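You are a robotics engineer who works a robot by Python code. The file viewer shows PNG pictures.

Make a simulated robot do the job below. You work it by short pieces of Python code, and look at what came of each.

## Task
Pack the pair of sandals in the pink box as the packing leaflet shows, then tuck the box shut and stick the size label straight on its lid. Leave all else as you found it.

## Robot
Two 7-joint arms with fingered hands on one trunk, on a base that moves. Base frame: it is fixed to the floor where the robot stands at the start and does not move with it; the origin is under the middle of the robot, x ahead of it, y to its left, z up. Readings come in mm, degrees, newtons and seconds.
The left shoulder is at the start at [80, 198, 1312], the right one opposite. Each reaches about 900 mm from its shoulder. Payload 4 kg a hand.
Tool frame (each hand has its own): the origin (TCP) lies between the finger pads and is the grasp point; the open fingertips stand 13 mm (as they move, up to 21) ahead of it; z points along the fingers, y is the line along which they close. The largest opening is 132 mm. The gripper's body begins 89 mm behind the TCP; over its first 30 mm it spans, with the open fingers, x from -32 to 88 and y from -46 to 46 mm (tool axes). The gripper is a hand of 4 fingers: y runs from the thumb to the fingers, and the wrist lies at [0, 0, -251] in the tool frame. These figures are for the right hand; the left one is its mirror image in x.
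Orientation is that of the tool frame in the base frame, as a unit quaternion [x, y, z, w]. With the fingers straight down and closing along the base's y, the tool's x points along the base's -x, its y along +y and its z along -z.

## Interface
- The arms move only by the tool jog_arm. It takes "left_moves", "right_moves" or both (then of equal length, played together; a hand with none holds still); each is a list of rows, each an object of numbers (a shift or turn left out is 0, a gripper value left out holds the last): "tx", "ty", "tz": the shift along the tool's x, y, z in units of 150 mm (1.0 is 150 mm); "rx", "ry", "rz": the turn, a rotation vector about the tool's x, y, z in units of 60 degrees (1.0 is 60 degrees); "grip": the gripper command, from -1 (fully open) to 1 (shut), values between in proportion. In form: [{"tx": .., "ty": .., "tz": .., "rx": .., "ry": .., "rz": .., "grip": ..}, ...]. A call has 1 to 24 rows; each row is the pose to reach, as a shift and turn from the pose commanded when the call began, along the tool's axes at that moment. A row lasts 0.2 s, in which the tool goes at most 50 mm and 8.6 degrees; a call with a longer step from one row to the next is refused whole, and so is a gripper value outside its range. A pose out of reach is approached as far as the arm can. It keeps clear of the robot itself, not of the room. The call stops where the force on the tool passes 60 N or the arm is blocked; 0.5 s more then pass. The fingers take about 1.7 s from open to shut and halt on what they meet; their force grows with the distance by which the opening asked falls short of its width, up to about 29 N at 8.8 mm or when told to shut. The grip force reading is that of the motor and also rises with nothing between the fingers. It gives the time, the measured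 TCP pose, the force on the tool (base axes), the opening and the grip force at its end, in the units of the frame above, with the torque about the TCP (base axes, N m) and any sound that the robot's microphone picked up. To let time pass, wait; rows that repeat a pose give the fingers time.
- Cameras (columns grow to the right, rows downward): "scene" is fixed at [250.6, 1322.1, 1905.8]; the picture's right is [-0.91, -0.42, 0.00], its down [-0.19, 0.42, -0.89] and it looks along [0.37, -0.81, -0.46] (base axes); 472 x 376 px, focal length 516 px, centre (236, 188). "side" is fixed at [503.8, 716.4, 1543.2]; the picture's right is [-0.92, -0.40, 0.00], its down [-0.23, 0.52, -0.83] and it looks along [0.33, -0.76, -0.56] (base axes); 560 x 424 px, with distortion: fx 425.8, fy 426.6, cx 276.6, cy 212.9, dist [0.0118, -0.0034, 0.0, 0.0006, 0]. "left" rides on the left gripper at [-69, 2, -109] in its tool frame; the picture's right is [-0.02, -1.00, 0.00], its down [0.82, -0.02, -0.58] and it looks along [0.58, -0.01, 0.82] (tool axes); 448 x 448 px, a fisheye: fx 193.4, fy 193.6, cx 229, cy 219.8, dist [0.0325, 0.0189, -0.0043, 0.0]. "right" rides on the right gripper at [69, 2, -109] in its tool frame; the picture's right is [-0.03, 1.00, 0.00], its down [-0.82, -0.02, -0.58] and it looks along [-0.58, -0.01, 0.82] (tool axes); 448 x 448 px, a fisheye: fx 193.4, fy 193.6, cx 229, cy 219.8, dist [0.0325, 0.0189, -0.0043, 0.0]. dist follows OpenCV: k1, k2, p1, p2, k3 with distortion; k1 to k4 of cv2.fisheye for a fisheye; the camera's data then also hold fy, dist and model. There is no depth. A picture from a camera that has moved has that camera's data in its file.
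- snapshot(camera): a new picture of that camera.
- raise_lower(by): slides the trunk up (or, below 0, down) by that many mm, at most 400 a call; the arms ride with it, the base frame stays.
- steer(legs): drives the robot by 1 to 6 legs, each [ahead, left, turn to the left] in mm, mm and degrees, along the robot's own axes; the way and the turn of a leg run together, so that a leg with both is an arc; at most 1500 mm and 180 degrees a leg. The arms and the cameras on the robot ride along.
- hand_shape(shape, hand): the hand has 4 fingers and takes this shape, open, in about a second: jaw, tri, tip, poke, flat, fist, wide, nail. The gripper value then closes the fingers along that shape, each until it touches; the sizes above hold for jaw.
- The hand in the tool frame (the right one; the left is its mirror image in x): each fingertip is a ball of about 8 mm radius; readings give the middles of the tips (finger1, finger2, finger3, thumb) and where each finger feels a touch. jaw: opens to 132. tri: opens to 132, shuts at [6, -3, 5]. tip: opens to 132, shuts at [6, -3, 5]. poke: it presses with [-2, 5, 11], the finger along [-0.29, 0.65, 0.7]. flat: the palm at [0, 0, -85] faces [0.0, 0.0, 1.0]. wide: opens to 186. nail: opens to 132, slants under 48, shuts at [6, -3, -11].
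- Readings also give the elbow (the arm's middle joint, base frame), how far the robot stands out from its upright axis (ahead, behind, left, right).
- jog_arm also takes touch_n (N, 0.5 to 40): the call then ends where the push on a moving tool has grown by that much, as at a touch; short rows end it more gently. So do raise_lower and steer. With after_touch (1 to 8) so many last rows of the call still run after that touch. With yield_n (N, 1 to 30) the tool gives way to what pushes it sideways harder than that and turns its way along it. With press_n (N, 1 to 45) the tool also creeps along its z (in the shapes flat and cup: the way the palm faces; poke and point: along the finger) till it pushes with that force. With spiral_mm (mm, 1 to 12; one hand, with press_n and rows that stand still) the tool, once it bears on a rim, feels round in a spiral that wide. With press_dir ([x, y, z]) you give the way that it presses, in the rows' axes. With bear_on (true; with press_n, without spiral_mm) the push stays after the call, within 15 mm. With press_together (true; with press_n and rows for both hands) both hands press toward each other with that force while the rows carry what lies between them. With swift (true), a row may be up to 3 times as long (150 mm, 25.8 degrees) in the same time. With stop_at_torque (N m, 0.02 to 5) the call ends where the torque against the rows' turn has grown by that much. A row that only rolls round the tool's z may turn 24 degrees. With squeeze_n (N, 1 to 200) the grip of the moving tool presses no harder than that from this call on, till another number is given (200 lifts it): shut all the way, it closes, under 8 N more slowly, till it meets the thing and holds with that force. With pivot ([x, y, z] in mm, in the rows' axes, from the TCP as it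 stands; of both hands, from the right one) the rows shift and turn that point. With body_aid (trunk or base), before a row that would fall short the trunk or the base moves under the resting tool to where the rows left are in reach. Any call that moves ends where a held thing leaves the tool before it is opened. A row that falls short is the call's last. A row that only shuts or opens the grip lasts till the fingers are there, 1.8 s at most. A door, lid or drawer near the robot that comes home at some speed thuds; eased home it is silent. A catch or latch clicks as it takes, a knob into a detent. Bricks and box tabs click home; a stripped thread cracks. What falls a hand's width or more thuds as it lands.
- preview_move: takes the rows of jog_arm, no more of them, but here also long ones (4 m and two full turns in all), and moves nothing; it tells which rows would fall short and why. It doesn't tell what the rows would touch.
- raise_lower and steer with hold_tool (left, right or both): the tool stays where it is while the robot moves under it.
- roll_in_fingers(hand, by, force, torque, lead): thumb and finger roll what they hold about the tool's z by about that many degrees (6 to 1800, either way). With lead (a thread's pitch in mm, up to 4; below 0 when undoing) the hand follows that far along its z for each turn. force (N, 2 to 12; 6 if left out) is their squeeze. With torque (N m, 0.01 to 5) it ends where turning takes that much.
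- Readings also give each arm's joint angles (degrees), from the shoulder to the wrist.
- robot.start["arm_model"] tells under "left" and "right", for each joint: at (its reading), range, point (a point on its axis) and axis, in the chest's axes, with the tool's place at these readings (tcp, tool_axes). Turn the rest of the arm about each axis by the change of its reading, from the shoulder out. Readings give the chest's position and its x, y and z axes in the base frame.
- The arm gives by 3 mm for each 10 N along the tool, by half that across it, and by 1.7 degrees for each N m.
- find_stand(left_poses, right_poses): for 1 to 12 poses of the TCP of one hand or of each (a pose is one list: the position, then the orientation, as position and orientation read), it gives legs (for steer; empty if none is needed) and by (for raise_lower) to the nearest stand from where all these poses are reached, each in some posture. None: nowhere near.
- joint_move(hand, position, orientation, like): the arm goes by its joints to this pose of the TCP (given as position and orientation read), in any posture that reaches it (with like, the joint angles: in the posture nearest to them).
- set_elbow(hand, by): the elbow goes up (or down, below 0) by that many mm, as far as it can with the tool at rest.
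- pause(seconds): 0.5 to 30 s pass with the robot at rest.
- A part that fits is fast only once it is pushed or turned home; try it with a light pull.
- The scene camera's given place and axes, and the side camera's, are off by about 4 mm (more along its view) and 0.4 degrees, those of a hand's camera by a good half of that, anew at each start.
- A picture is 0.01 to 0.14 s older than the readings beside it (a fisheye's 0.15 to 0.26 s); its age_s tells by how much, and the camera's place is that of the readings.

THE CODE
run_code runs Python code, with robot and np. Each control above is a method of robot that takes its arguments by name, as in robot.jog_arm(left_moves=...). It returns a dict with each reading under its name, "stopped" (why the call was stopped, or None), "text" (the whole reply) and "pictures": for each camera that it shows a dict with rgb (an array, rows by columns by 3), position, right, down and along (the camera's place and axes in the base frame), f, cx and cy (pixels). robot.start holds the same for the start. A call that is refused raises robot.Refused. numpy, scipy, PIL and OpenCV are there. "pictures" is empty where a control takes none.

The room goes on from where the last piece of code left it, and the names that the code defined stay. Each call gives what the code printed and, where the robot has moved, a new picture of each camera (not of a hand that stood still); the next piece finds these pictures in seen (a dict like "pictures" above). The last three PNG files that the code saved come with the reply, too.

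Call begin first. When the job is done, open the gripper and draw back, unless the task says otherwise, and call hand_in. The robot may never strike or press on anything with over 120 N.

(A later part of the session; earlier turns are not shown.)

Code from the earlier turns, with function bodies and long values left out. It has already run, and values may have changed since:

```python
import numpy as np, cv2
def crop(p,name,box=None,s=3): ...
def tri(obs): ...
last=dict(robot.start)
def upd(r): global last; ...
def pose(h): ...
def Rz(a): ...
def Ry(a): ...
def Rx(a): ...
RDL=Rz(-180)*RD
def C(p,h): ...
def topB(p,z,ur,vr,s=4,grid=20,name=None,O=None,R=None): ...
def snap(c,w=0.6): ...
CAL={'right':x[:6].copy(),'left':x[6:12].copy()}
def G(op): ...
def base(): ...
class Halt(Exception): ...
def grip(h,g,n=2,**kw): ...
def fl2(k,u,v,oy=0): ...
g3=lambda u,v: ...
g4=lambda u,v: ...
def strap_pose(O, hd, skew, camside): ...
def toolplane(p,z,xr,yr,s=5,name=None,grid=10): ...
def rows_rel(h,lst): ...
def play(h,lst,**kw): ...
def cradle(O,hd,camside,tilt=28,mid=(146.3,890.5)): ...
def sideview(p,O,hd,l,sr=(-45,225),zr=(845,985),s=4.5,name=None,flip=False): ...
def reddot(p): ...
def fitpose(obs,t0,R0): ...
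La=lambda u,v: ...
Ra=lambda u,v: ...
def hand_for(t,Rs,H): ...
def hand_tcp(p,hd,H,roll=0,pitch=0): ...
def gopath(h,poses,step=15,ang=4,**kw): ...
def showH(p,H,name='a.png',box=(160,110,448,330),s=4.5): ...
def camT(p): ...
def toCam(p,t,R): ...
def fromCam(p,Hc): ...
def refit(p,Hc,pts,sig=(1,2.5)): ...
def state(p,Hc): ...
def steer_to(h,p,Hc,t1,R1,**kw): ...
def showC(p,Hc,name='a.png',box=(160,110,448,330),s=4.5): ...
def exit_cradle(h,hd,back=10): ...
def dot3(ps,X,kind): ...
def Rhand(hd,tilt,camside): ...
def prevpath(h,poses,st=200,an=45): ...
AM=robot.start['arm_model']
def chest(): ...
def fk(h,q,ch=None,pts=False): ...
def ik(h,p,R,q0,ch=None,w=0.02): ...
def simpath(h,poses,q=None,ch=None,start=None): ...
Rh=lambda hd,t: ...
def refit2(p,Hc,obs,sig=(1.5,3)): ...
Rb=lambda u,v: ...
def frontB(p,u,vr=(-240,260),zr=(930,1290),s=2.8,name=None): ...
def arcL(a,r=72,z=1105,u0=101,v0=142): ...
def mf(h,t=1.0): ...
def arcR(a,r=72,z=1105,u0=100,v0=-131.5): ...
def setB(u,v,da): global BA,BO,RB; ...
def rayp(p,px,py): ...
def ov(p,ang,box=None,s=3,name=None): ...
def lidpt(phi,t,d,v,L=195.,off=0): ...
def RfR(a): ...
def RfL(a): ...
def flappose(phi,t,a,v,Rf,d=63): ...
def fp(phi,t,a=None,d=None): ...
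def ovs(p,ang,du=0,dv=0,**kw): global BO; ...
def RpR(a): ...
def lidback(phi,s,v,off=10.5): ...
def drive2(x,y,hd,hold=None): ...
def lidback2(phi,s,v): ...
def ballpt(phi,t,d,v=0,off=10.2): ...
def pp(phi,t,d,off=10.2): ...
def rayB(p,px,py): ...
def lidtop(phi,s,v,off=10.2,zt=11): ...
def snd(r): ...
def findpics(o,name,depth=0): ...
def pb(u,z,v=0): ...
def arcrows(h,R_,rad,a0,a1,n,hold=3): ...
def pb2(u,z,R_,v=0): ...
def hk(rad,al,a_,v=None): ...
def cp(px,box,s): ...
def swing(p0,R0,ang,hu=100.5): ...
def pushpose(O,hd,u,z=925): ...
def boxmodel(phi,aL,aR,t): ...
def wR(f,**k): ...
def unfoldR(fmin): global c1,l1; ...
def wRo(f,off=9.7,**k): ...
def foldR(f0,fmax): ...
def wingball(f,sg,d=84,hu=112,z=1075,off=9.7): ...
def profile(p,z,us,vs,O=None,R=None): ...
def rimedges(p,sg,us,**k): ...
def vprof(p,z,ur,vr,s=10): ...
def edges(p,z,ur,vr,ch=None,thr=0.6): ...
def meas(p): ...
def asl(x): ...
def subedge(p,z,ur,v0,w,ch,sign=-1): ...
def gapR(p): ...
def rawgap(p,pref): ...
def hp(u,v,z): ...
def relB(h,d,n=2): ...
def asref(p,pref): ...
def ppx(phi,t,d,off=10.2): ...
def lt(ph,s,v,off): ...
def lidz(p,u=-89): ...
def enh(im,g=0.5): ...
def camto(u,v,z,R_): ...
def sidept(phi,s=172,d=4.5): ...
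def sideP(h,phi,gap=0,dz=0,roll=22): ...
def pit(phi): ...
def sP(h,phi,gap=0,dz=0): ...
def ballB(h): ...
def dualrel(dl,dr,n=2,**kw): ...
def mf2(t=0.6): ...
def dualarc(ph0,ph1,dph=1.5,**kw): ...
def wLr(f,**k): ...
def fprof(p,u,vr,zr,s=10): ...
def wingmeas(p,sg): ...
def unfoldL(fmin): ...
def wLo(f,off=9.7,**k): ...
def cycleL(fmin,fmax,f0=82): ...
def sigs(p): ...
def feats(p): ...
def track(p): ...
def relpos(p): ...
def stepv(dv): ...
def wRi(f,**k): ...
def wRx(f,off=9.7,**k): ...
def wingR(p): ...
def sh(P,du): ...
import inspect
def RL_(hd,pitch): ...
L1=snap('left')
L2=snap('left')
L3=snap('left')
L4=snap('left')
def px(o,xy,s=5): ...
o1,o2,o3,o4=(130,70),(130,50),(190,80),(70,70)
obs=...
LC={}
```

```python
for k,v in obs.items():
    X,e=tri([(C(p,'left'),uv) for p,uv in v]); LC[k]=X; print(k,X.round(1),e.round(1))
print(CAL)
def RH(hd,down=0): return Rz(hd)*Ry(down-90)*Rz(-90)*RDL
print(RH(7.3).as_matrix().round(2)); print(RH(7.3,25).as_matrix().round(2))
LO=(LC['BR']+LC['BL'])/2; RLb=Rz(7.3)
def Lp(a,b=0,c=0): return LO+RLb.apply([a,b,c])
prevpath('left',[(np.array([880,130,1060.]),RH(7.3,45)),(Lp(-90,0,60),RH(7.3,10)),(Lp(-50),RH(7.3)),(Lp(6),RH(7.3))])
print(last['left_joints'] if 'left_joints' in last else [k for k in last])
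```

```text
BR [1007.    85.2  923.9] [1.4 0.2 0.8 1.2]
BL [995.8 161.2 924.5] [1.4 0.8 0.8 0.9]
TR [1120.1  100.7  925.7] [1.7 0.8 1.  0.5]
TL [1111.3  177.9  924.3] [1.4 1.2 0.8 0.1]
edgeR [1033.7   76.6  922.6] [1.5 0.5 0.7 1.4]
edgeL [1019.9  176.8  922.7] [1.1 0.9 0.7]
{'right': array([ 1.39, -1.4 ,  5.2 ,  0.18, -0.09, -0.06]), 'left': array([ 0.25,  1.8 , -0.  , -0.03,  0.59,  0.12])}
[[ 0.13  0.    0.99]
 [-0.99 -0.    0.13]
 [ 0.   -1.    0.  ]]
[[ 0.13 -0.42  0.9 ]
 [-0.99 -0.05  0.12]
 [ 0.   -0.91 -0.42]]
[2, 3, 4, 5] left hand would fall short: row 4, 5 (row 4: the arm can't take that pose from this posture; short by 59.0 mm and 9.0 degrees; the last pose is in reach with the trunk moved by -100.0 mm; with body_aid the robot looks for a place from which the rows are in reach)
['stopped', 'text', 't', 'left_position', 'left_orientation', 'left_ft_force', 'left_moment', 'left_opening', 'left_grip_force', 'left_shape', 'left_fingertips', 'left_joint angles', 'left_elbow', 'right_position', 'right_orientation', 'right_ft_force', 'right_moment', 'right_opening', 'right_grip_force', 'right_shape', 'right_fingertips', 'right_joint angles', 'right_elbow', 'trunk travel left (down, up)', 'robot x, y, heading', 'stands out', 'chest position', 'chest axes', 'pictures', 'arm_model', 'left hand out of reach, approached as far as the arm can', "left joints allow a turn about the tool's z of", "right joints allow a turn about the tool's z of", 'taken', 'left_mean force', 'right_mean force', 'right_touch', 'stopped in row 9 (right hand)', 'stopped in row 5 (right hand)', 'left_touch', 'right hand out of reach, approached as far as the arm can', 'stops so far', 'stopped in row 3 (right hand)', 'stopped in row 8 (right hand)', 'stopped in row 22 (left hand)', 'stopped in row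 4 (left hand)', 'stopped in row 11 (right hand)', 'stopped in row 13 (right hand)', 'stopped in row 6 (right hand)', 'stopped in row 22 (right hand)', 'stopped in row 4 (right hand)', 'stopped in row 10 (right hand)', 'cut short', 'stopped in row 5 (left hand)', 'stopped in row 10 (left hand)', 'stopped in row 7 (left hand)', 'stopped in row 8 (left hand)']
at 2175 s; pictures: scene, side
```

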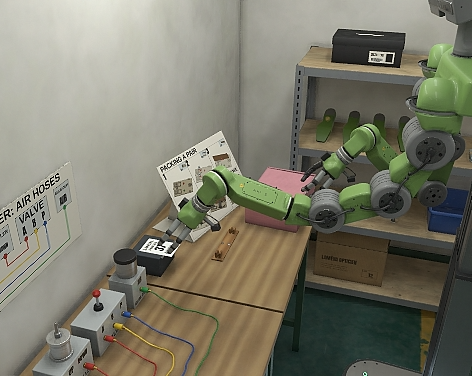

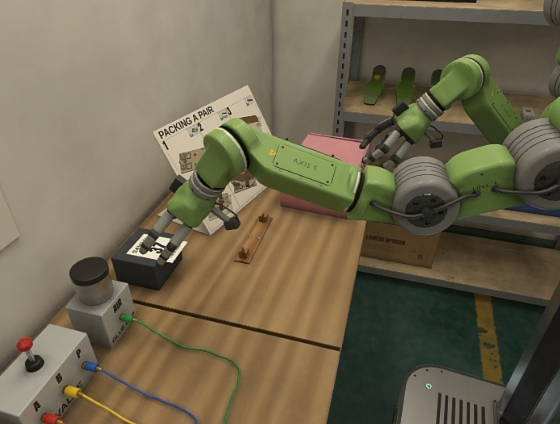

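```python
gopath('left',[(np.array([890,130,1080.]),RH(7.3,40))],step=25,ang=7,grip=G(40))
r=robot.raise_lower(by=-120,hold_tool='both'); upd(r); print(r['stopped'],chest()[0],last['left_elbow'],last['right_elbow'],last['left_joint angles'])
prevpath('left',[(Lp(-90,0,60),RH(7.3,10)),(Lp(-50),RH(7.3)),(Lp(6),RH(7.3))])
```

```text
left p [ 890.5  132.  1081.4] z [ 0.76  0.09 -0.64] y [-0.64 -0.08 -0.77] F [ 0.3  0.  -1.2] M [ 0.02 -0.01  0.  ] open 39.6 gf 0.1 
None [ 232.6 -148.4 1346.2] [447.6, 75.0, 1071.7] [343.2, -331.1, 1025.7] [5.1, 5.4, 33.4, 92.6, 30.7, -97.8, -150.4]
[1, 2, 3] left hand would fall short: row 2 (row 2: the arm can't take that pose from this posture; short by 32.0 mm and 4.0 degrees; another posture of the arm reaches the last pose; with body_aid the robot looks for a place from which the rows are in reach)
at 2181 s; pictures: scene, left, side
```

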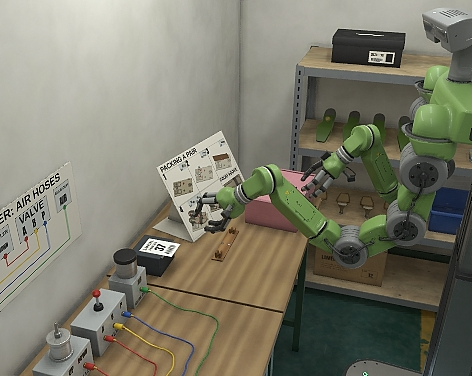

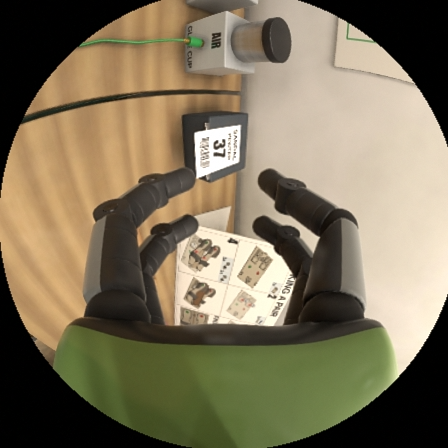

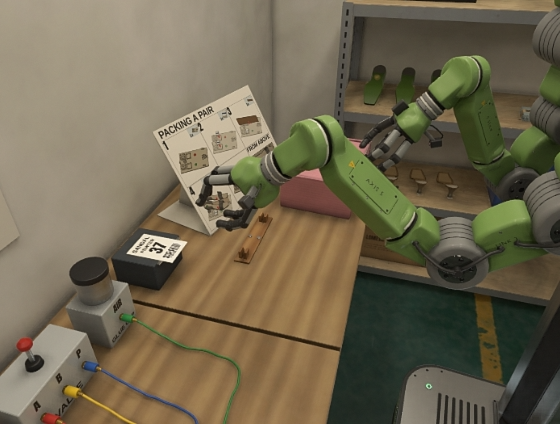

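```python
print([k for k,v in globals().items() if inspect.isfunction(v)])
am=robot.start['arm_model']['left']
print(am)
print(last['trunk travel left (down, up)'],last['chest position'],last['chest axes'])
```

```text
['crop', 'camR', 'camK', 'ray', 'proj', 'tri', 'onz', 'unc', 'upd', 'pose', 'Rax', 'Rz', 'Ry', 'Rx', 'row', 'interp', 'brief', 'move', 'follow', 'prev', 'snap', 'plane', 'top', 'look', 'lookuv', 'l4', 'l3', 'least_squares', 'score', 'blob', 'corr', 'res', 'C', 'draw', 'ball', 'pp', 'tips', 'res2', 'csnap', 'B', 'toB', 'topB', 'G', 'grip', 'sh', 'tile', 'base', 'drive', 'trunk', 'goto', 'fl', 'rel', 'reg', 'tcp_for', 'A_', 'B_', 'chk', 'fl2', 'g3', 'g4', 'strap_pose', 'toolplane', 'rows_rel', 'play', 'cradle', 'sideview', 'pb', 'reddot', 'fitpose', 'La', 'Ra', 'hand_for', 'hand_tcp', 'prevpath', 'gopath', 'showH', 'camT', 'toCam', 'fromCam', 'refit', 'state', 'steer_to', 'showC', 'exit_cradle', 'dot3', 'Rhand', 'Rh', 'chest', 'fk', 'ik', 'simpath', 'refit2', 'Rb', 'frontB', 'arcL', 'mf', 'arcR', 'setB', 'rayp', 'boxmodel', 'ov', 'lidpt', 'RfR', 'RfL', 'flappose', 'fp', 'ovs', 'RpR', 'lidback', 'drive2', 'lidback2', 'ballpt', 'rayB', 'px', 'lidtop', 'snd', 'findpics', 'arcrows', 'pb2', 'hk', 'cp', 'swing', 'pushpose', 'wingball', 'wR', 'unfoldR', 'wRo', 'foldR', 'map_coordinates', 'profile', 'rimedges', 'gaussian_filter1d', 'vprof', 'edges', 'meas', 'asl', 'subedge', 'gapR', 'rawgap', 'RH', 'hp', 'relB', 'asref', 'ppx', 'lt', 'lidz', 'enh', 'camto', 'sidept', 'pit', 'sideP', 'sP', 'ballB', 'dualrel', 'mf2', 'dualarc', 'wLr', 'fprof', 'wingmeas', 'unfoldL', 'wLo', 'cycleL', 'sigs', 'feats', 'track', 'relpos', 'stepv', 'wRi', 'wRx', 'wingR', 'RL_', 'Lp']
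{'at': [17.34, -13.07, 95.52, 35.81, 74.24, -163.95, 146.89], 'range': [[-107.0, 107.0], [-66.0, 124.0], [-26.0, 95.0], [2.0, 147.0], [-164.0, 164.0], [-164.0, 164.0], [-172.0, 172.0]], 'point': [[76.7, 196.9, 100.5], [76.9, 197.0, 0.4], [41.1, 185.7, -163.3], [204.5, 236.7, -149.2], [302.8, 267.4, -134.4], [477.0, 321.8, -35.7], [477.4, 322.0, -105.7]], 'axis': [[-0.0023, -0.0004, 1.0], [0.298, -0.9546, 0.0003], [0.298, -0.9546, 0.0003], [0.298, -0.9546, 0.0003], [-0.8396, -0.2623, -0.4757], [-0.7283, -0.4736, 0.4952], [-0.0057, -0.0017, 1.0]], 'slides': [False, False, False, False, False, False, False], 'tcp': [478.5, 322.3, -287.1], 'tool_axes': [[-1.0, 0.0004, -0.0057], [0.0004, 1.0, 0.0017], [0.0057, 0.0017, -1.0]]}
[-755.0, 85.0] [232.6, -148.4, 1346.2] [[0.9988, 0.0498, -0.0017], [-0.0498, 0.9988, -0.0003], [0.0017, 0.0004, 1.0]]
at 2181 s; pictures: none, as the robot has not moved
```

```python
def chs(x,y,hd,z): return (np.array([x,y,z]),Rz(hd).as_matrix())
RHB=lambda hd,down=0: RH(hd,down)*Rz(180)
rng=np.random.default_rng(0)
lim=np.array(AM['left']['range'])
for nm,Rf in (('A',RH),('B',RHB)):
  for by in (100,):
    for cz in (1400,1300):
        ch=chs(230,by,7,cz); sols=[]
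        for t in range(25):
            q,ep,er=ik('left',Lp(6),Rf(7.3),rng.uniform(lim[:,0],lim[:,1]),ch,w=0.002)
            if ep<1 and er<.3:
                X,Q,P,A=fk('left',q,ch); sols.append((q.round(0),P[3].round(0),P[5].round(0)))
        print(nm,by,cz)
        for s in sorted(sols,key=lambda s:(np.sign(s[0][5]),s[0][4]))[::2]: print('  ',*s)
```

```text
A 100 1400
A 100 1300
   [ -31.   44.    5.   14. -114.  -47.  -33.] [ 525.  196. 1095.] [758.  92. 924.]
   [ -31.   55.  -24.   35. -112.  -45.  -38.] [ 517.  200. 1081.] [758.  92. 924.]
   [ -31.   46.   -8.   29. -110.  -44.  -40.] [ 513.  202. 1074.] [758.  92. 924.]
   [-31.  44.   6.  11.  40.  48. 123.] [ 528.  195. 1101.] [758.  92. 924.]
   [-31.  44.   6.  12.  40.  48. 123.] [ 527.  195. 1098.] [758.  92. 924.]
   [-31.  44.  -2.  24.  45.  45. 118.] [ 516.  201. 1079.] [758.  92. 924.]
   [-31.  45.  -5.  28.  46.  44. 117.] [ 514.  201. 1075.] [758.  92. 924.]
   [-31.  54. -22.  35.  46.  45. 118.] [ 515.  201. 1078.] [758.  92. 924.]
   [-31.  51. -18.  34.  47.  44. 117.] [ 513.  202. 1074.] [758.  92. 924.]
   [-31.  47. -10.  31.  47.  44. 117.] [ 513.  202. 1073.] [758.  92. 924.]
B 100 1400
B 100 1300
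   [ -31.   44.   -2.   25. -111.  -45.  141.] [ 516.  201. 1079.] [758.  92. 924.]
   [ -31.   45.   -5.   28. -111.  -44.  140.] [ 514.  201. 1075.] [758.  92. 924.]
   [ -31.   49.  -15.   33. -110.  -44.  140.] [ 513.  202. 1073.] [758.  92. 924.]
   [ -31.   48.  -12.   32. -110.  -44.  139.] [ 513.  202. 1073.] [758.  92. 924.]
   [-31.  46.   6.   7.  37.  50. -54.] [ 535.  192. 1111.] [758.  92. 924.]
   [-31.  43.   4.  17.  42.  46. -59.] [ 522.  198. 1090.] [758.  92. 924.]
   [-31.  43.   0.  23.  45.  45. -61.] [ 517.  200. 1081.] [758.  92. 924.]
   [-31.  49. -15.  33.  47.  44. -63.] [ 512.  202. 1073.] [758.  92. 924.]
at 2181 s; pictures: none, as the robot has not moved
```

```python
try:
    gopath('right',[(np.array([680,-430,1170.]),RpR(42))],step=25)
except Halt as e: print(e)
print(last['right_elbow'],last['right_joint angles'])
r=robot.steer(legs=[[0,0,4.3]],hold_tool='left'); upd(r)
b=base(); d=Rz(-b[2]).apply([240-b[0],100-b[1],0])
r=robot.steer(legs=[[float(d[0]),float(d[1]),0]],hold_tool='left'); upd(r); print(r['stopped'],base(),chest()[0],pose('left')[0],pose('right')[0],last['left_joint angles'])
q=simpath('left',[(Lp(-90,0,80),RH(7.3,20)),(Lp(-80,0,20),RH(7.3,5)),(Lp(-50),RH(7.3)),(Lp(6),RH(7.3))],ch=chs(*base(),1270))
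```

```text
right p [ 680.4 -432.5 1169.2] z [ 0.67  0.05 -0.74] y [-0.07  1.   -0.  ] F [ 0.2  0.  -0.7] M [-0.01  0.01  0.01] open 55.4 gf 0.0 
[368.0, -368.1, 1095.6] [31.1, -25.5, 60.1, 120.1, 137.1, 155.2, 9.1]
None [245.1 102.5   7.2] [ 244.   101.7 1365.5] [ 890.8  127.9 1082. ] [ 709.5 -149.2 1169.2] [-33.8, 20.6, 14.0, 92.3, 5.6, -100.2, -122.2]
[ 912.  112. 1004.] [ -38.   18.    8.   93.  -22.  -72. -122.] worst 0.0
[922. 113. 944.] [-38.  18.  -3.  82. -60. -47. -96.] worst 0.0
[952. 117. 924.] [-36.  26.  -8.  70. -82. -42. -76.] worst 0.0
[1007.  124.  924.] [-32.  38. -10.  54. -93. -39. -64.] worst 0.0
at 2190 s; pictures: scene, right, side
```

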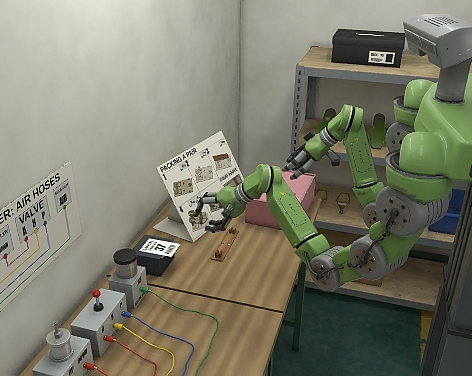

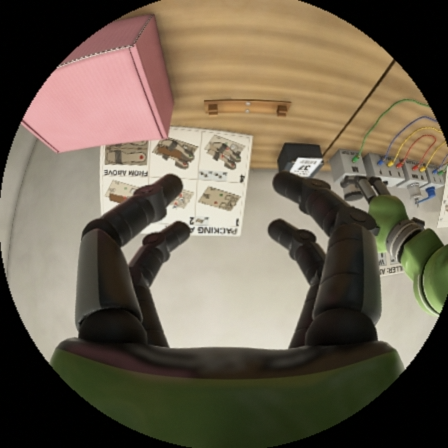

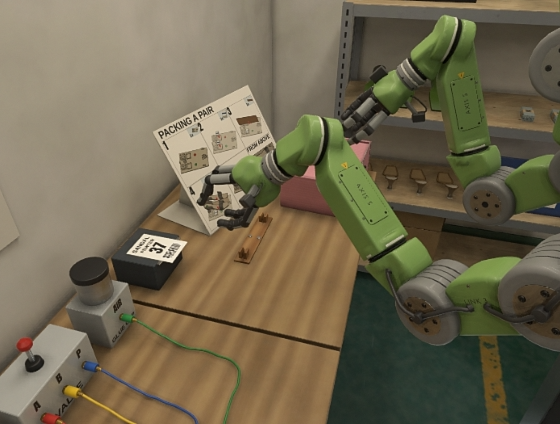

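```python
def armL():
    X,Q,P,A=fk('left',last['left_joint angles']); print('chest',chest()[0][2],'q',last['left_joint angles'],'elbow',P[3].round(0),'j5',P[4].round(0),'wrist',P[5].round(0))
gopath('left',[(Lp(-80,0,90),RH(7.3,12))],step=15,grip=G(40)); armL()
r=robot.raise_lower(by=float(1280-chest()[0][2]),hold_tool='left'); upd(r); print(r['stopped']); armL()
prevpath('left',[(Lp(-60,0,20),RH(7.3,3)),(Lp(-50),RH(7.3)),(Lp(6),RH(7.3))])
```

```text
left p [ 921.   112.6 1014.2] z [ 0.97  0.12 -0.21] y [-0.21 -0.03 -0.98] F [ 0.8 -0.2 -0.9] M [ 0.03 -0.01 -0.03] open 39.6 gf 0.1 
chest 1365.5 q [-37.7, 17.7, -1.2, 82.4, -48.5, -50.0, -104.1] elbow [ 411.  239. 1055.] j5 [ 499.  188. 1035.] wrist [ 675.   83. 1067.]
None
chest 1282.6 q [-37.7, 17.9, 3.7, 91.9, -34.2, -59.8, -117.7] elbow [422. 232. 980.] j5 [512. 179. 986.] wrist [ 675.   82. 1069.]
[1, 2, 3] every row is in reach
at 2194 s; pictures: scene, right, left, side
```

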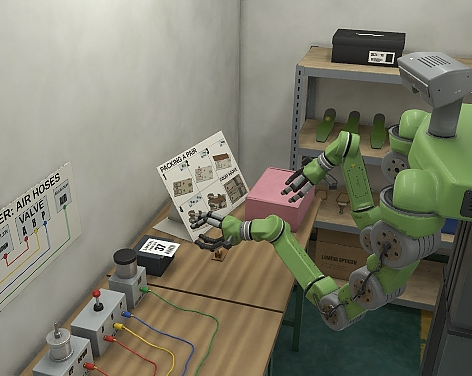

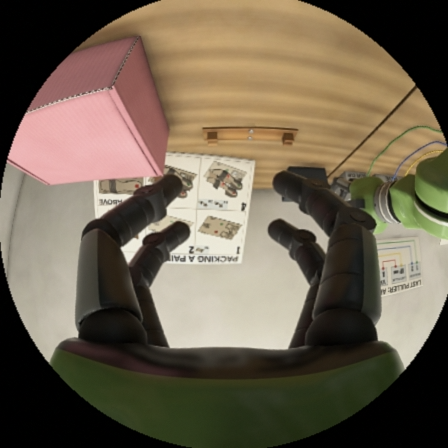

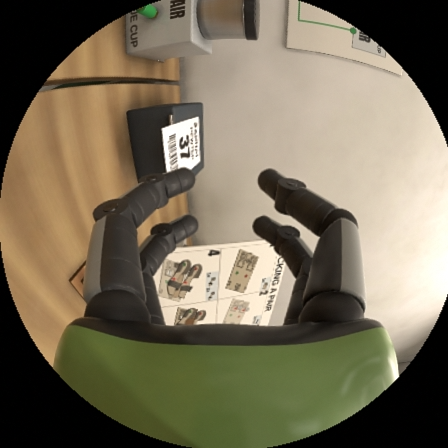

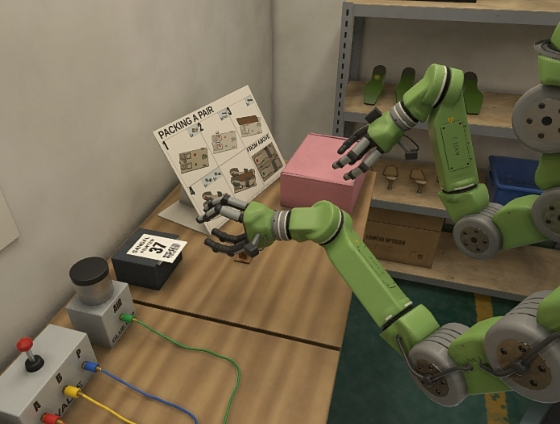

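```python
RG=RH(7.3,3)
gopath('left',[(Lp(-50,0,40),RH(7.3,6))],step=15,grip=G(20)); armL()
gopath('left',[(Lp(-40,0,1),RG)],step=8,touch_n=3); armL()
gopath('left',[(Lp(-25,0,0),RG)],step=8,touch_n=3); armL()
robot.pause(seconds=.5)
L5=snap('left'); im=np.rot90(L5['rgb'],1); crop(np.ascontiguousarray(im),'a.png',(90,130,290,300),5)
p=snap('side'); crop(p,'b.png',(100,180,300,320),5)
print(last['left_fingertips'])
```

```text
left p [952.  117.6 963.5] z [ 0.99  0.13 -0.1 ] y [-0.1  -0.01 -0.99] F [ 0.1 -0.3 -0.2] M [ 0.    0.   -0.02] open 20.6 gf 0.1 
chest 1282.6 q [-35.7, 23.0, -3.5, 79.0, -57.6, -44.8, -100.1] elbow [432. 233. 982.] j5 [522. 184. 961.] wrist [702.  86. 992.]
left p [961.6 118.4 925.3] z [ 0.99  0.13 -0.06] y [-0.06 -0.01 -1.  ] F [-0.3  0.   0.5] M [-0.01 -0.02  0.03] open 20.6 gf 0.0 
chest 1282.6 q [-35.3, 27.4, -8.3, 68.9, -76.4, -41.3, -80.5] elbow [442. 229. 987.] j5 [527. 183. 948.] wrist [710.  85. 940.]
left p [977.4 119.8 922. ] z [ 0.99  0.13 -0.05] y [-0.05 -0.01 -1.  ] F [0.4 0.2 0.7] M [0.   0.01 0.  ] open 20.6 gf 0.1 
chest 1282.6 q [-34.2, 30.8, -9.3, 64.1, -81.3, -40.0, -75.4] elbow [457. 225. 996.] j5 [541. 182. 952.] wrist [725.  87. 936.]
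[[-17.6, 17.7, 5.0], [17.0, 18.6, 4.7], [18.8, -17.8, 4.1], [-19.1, -18.3, 5.3]]
at 2201 s; pictures: scene, left, side, a.png, b.png
```

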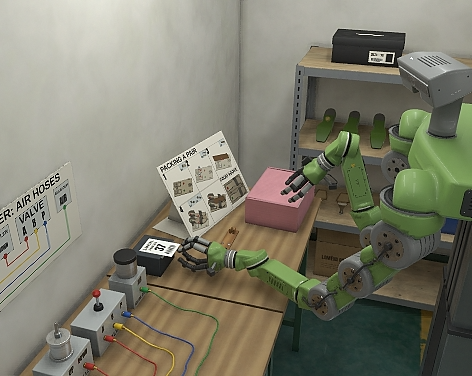

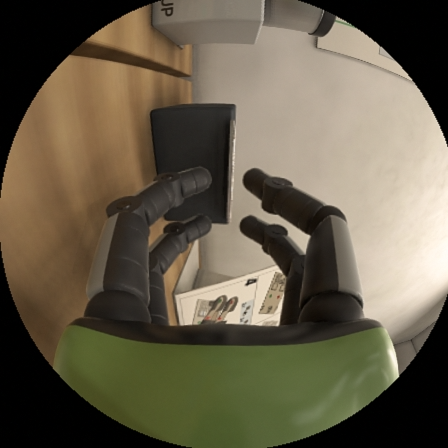

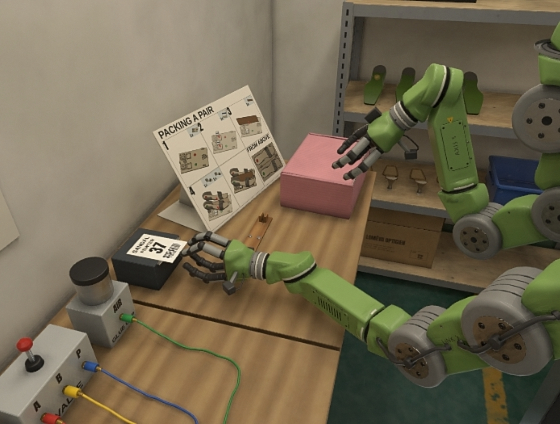

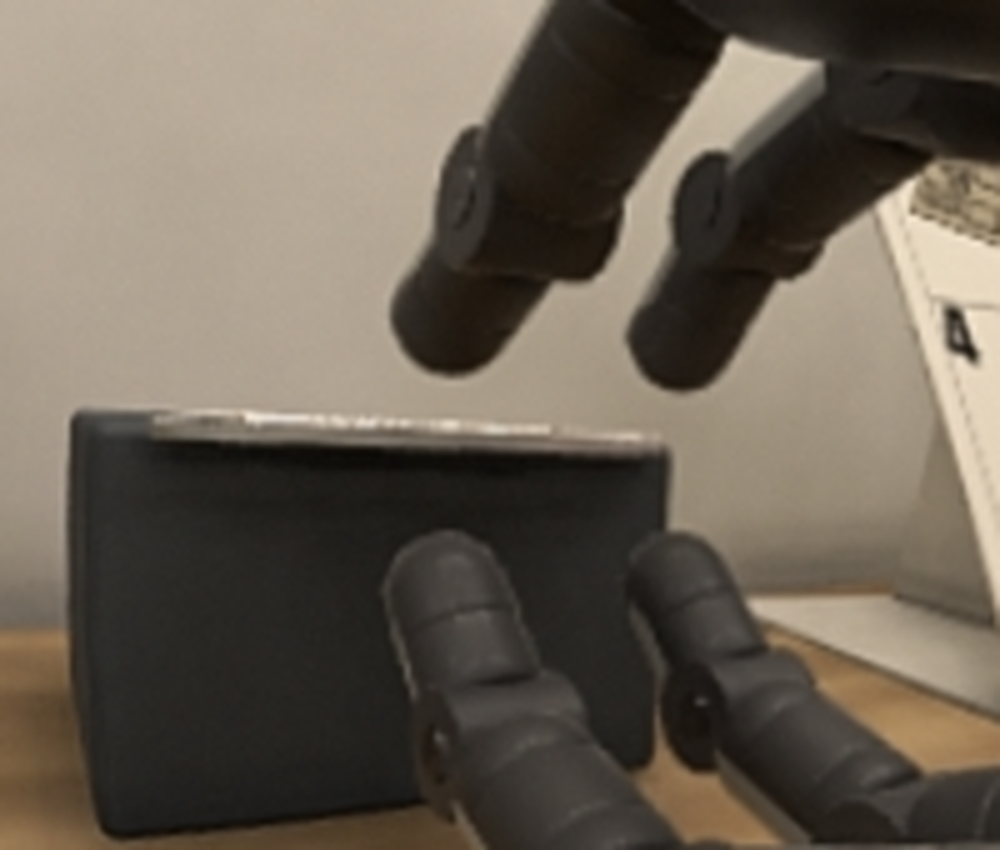

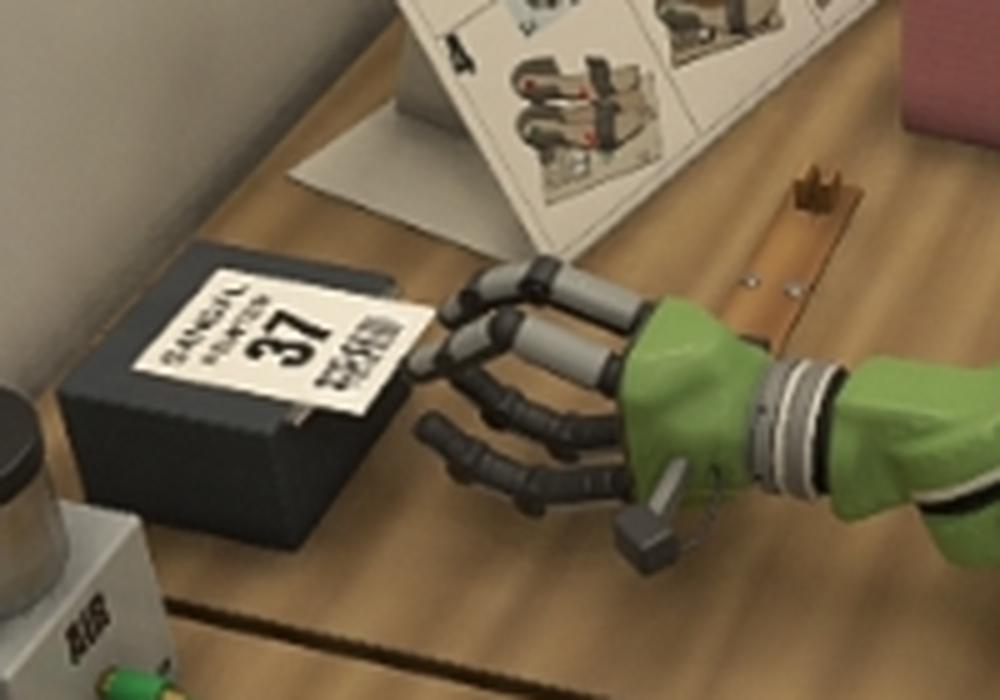

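```python
gopath('left',[(Lp(-8,0,0.3),RG),(Lp(6,0,0.3),RG)],step=5,touch_n=2); armL()
robot.pause(seconds=.5)
L6=snap('left'); im=np.rot90(L6['rgb'],1); crop(np.ascontiguousarray(im),'a.png',(90,130,290,300),5)
p=snap('side'); crop(p,'b.png',(100,200,240,300),7)
print(RLb.inv().apply(pose('left')[0]-LO))
```

```text
left p [1006.8  125.3  925.9] z [ 0.99  0.13 -0.05] y [-0.05 -0.   -1.  ] F [-0.1 -0.3  0.2] M [0.07 0.01 0.05] open 20.6 gf 0.0 
chest 1282.6 q [-32.2, 37.4, -10.3, 55.5, -86.7, -38.0, -70.9] elbow [ 487.  218. 1016.] j5 [570. 179. 968.] wrist [756.  91. 941.]
[5.2  1.12 1.5 ]
at 2205 s; pictures: scene, left, side, a.png, b.png
```

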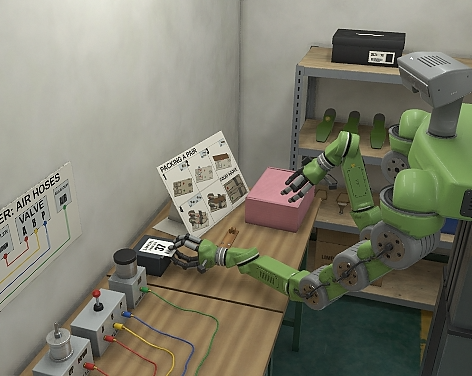

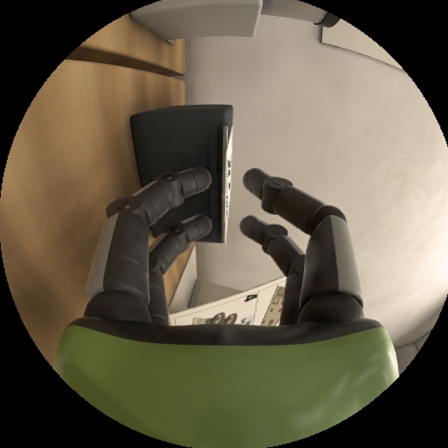

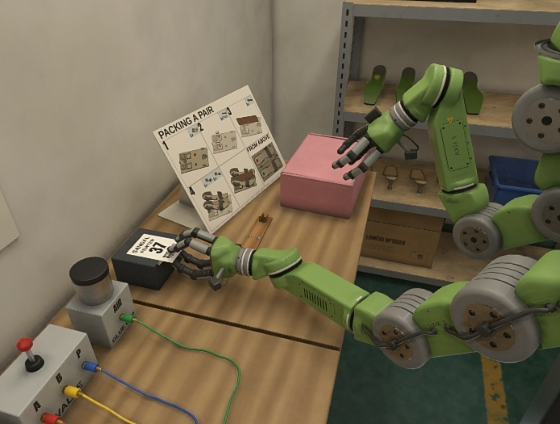

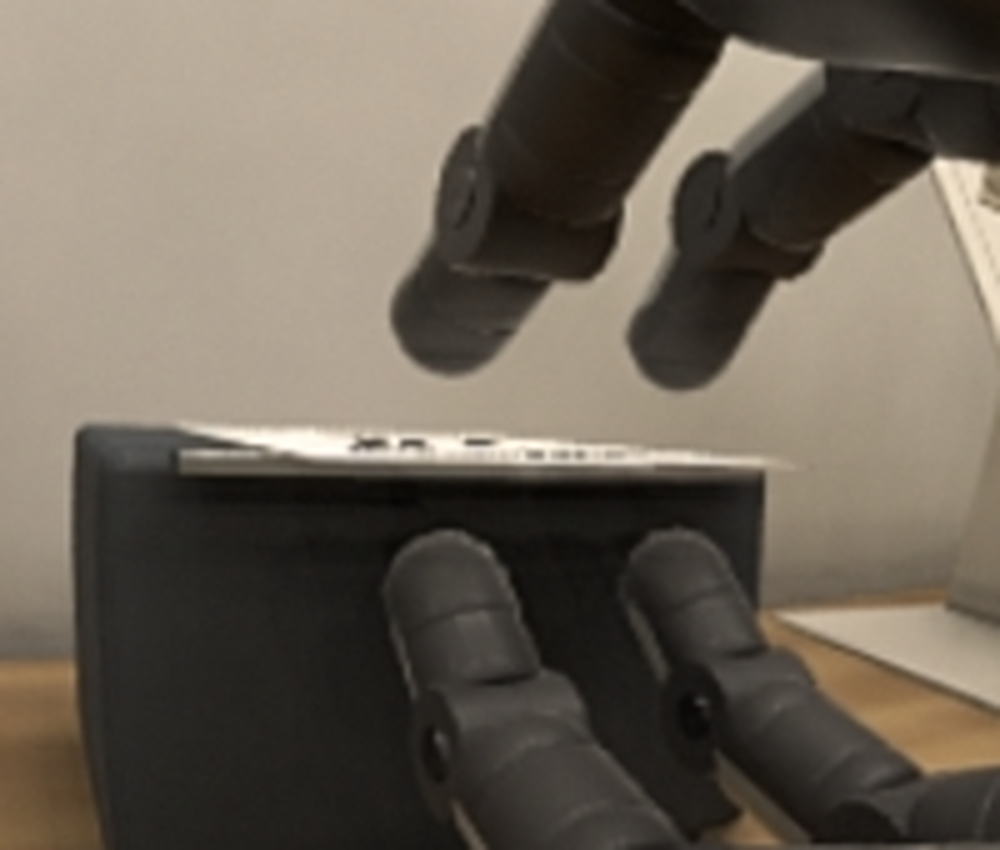

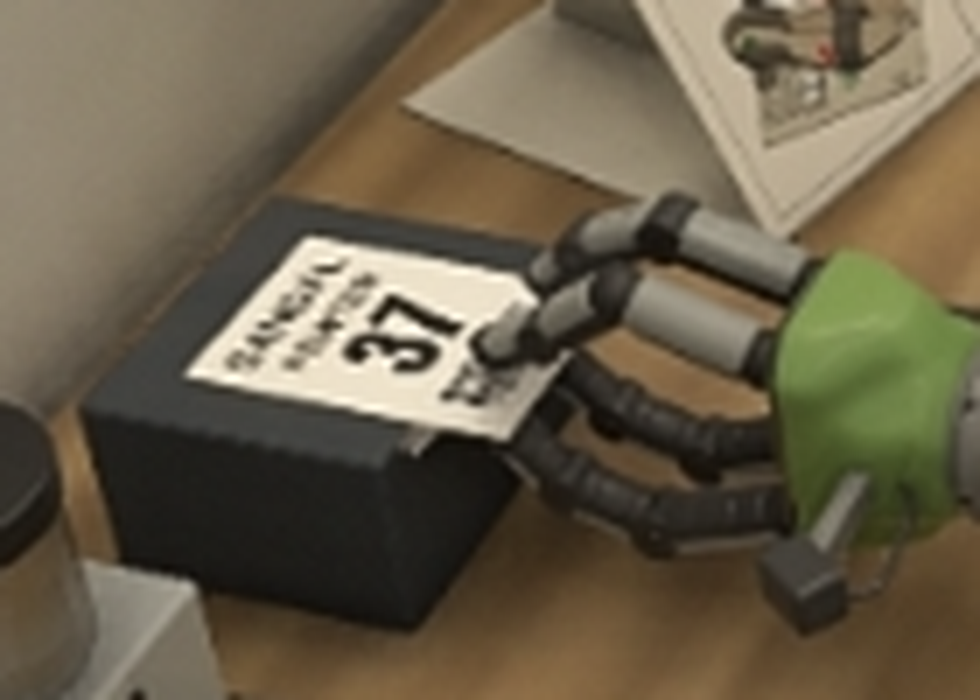

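```python
relB('left',[1,0,-1])
r=grip('left',G(8),3,squeeze_n=10); mf('left',.5)
r=grip('left',1,4,squeeze_n=10); mf('left',.5)
L7=snap('left'); im=np.rot90(L7['rgb'],1); crop(np.ascontiguousarray(im),'a.png',(90,130,290,300),5)
p=snap('side'); crop(p,'b.png',(100,200,240,300),7)
print(RLb.inv().apply(pose('left')[0]-LO),last['left_fingertips'])
```

```text
left p [1008.4  124.4  923.9] z [ 0.99  0.13 -0.05] y [-0.05 -0.   -1.  ] F [-0.3  0.1 -0.5] M [0.02 0.   0.02] open 6.3 gf 0.1 
  mean [0.02, 0.16, 0.05] M [0.02, -0.05, 0.0] op 7.3 touch None
left p [1008.5  124.6  924.4] z [ 0.99  0.13 -0.05] y [-0.05 -0.   -1.  ] F [ 2.7 -0.5  0.6] M [-0.02  0.    0.  ] open 0.1 gf 9.7 
    touch [[-17.7, -0.1, 5.1], [18.6, 0.0, 3.9], [18.1, -1.2, 4.1], [-19.0, -0.4, 5.2]]
  mean [2.37, 0.37, 1.63] M [-0.02, 0.0, 0.03] op 0.1 touch [[-18.6, -0.1, 3.4], [18.2, 0.2, 4.2], [17.8, -1.5, 5.2], [-19.4, -1.6, 4.4]]
[7.24 0.45 0.2 ] [[-18.4, 5.0, 4.0], [18.0, 4.7, 4.6], [18.4, -5.7, 6.0], [-18.6, -5.9, 4.2]]
at 2210 s; pictures: scene, left, side, a.png, b.png
```

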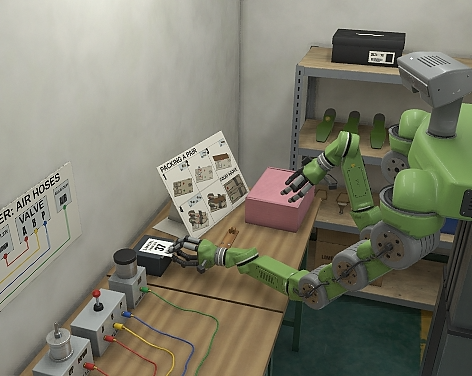

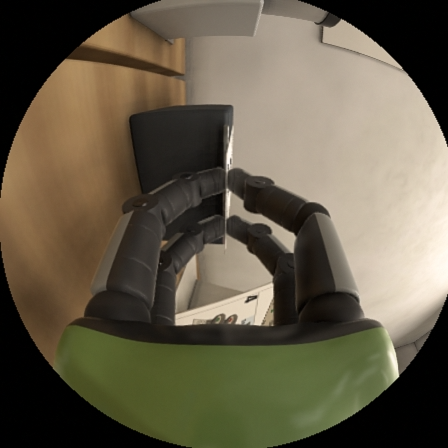

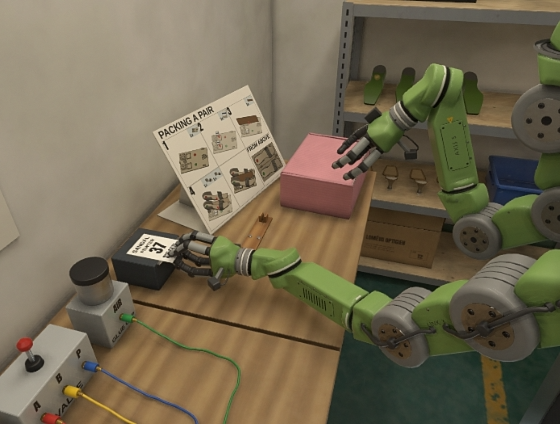

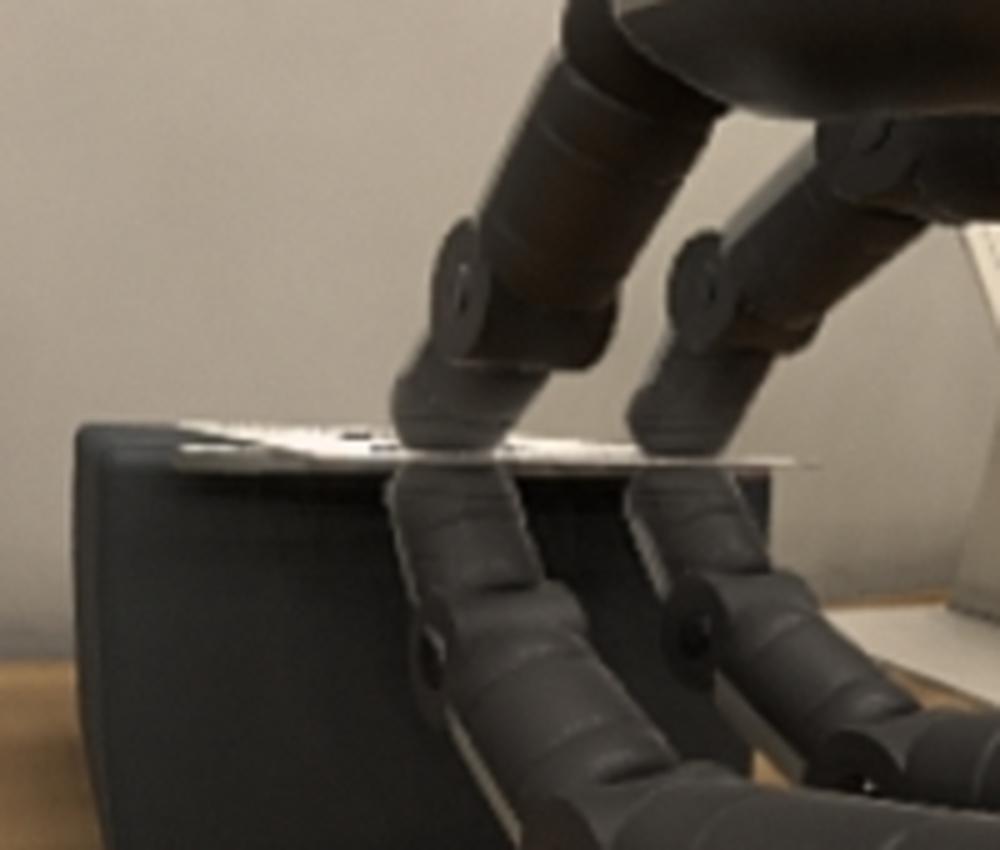

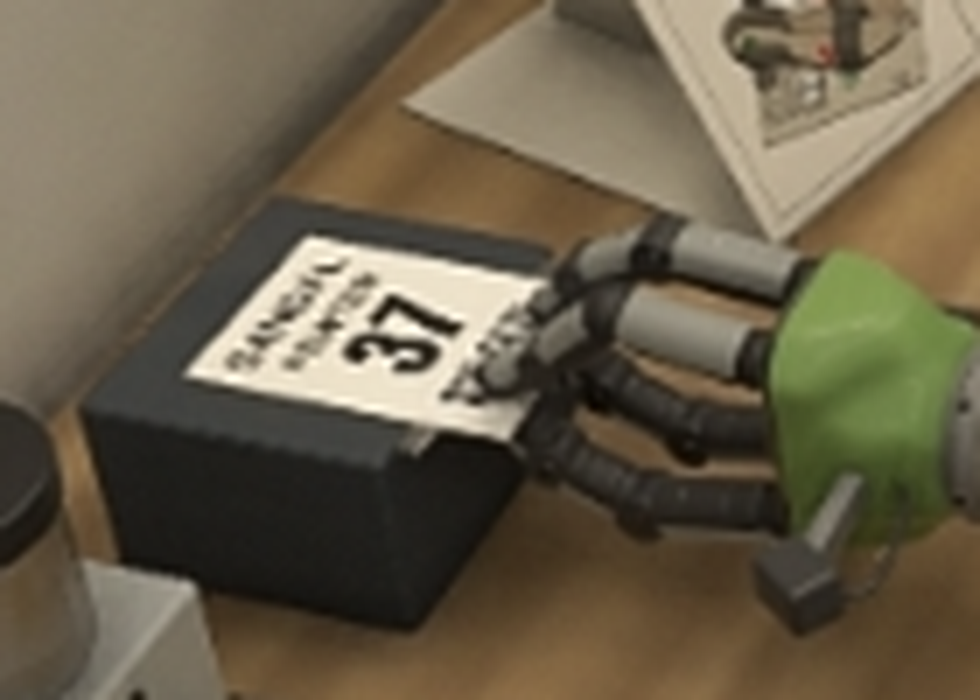

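```python
for i in range(4):
    r=gopath('left',[(Lp(7.5,0,2*(i+1)),RG)],step=2,q=True); snd(r); print(RLb.inv().apply(pose('left')[0]-LO).round(1)); r=mf('left',.5)
    if np.linalg.norm(r['left_mean force'])>8: break
L7=snap('left'); im=np.rot90(L7['rgb'],1); crop(np.ascontiguousarray(im),'a.png',(90,130,290,300),5)
p=snap('side'); crop(p,'b.png',(100,200,240,300),7)
```

```text
[6.9 0.3 0.6]
  mean [0.03, 0.03, 0.28] M [-0.03, -0.03, 0.01] op 0.1 touch [[-17.3, 0.3, 4.4], [18.1, 0.3, 4.1], [17.7, -1.3, 5.3], [-18.7, 0.5, 4.4]]
[ 8.1 -1.3  5.3]
  mean [-0.12, 0.38, 0.18] M [-0.01, -0.01, 0.0] op 0.3 touch [[-17.2, -0.1, 4.2], [18.0, 0.3, 4.0], [18.5, 0.2, 4.1], [-19.0, -0.2, 3.8]]
[7.2 0.4 5.8]
  mean [-0.29, 0.19, -0.21] M [0.01, 0.03, 0.01] op 0.3 touch [[-17.8, -0.1, 3.6], [17.7, 0.2, 3.9], [18.0, 0.0, 5.2], [-18.9, 0.5, 3.8]]
[ 7.8 -0.3  9.3]
  mean [-0.02, 0.03, -0.21] M [0.0, 0.05, 0.0] op 0.3 touch [[-17.8, 0.1, 4.5], [17.6, 0.5, 3.4], [17.9, 0.0, 5.7], [-19.7, 0.1, 4.3]]
at 2216 s; pictures: scene, left, side, a.png, b.png
```

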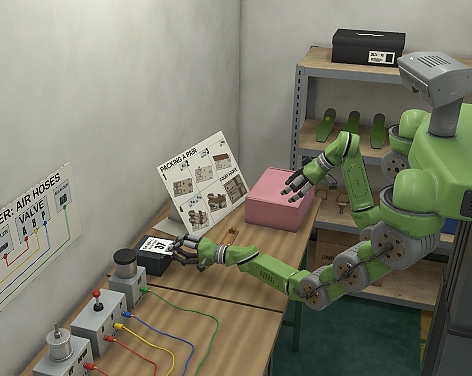

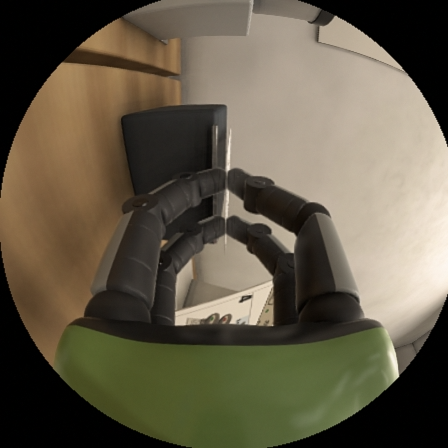

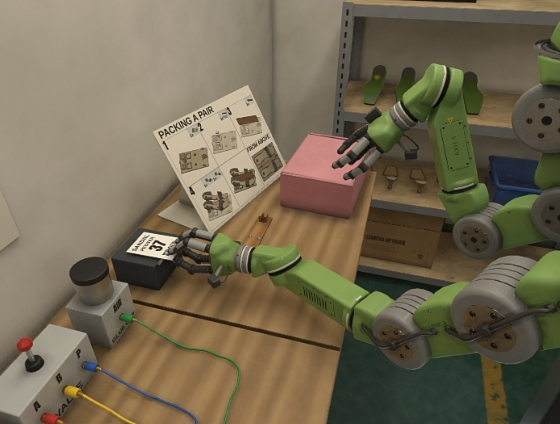

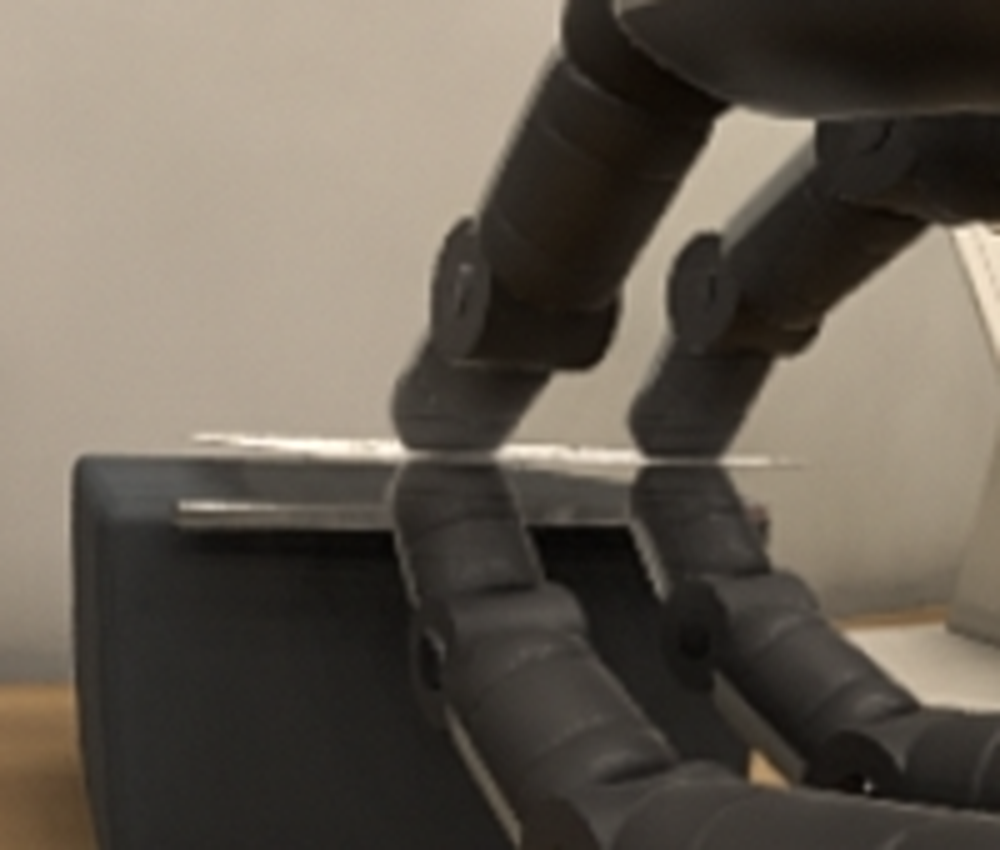

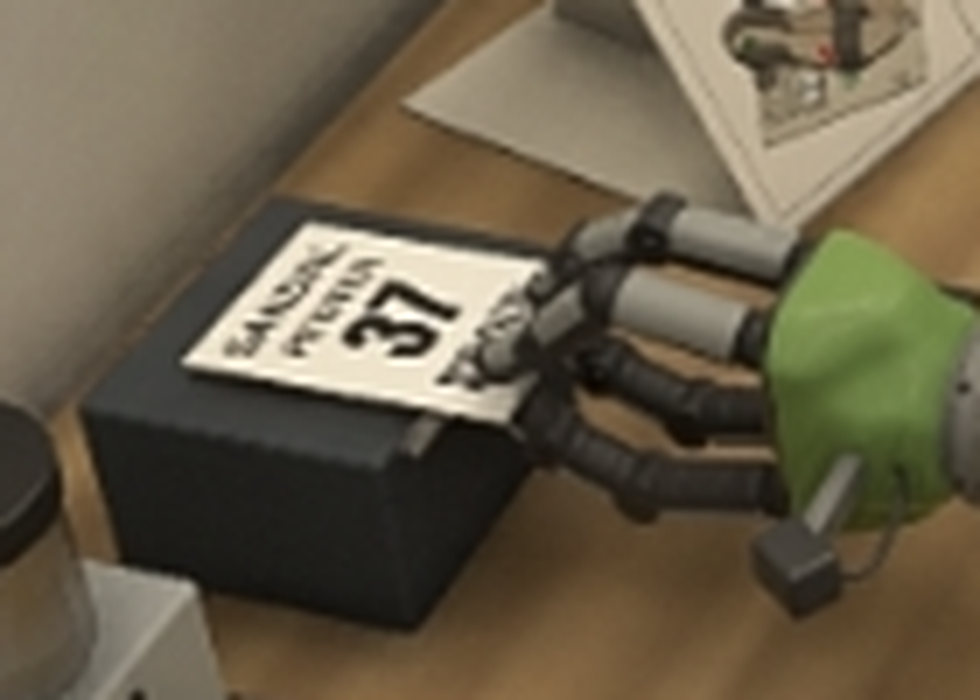

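```python
gopath('left',[(Lp(0,0,50),RH(7.3,5)),(Lp(-110,0,150),RH(7.3,20))],step=12,ang=3); armL(); mf('left',.5)
p=snap('side'); crop(p,'b.png',(100,130,300,300),5)
L8=snap('left'); im=np.rot90(L8['rgb'],1); crop(np.ascontiguousarray(im),'a.png',(90,130,290,300),5)
```

```text
left p [ 890.9  109.4 1076. ] z [ 0.93  0.12 -0.34] y [-0.34 -0.03 -0.94] F [-0.2  0.2  0. ] M [-0.03  0.02 -0.01] open 0.4 gf 10.1 
    touch [[-18.3, 0.1, 4.1], [17.7, -0.4, 4.6], [18.6, -0.4, 4.0], [-19.5, 0.3, 3.5]]
chest 1277.7 q [-39.5, 15.9, 17.3, 96.7, -15.5, -83.6, -125.1] elbow [439. 216. 996.] j5 [ 521.  163. 1031.] wrist [ 656.   78. 1164.]
  mean [0.26, 0.02, -0.2] M [0.04, 0.0, -0.02] op 0.4 touch [[-18.1, 0.5, 4.6], [17.9, 0.0, 3.5], [17.9, 0.2, 3.7], [-19.4, 0.3, 3.9]]
at 2222 s; pictures: scene, left, side, b.png, a.png
```

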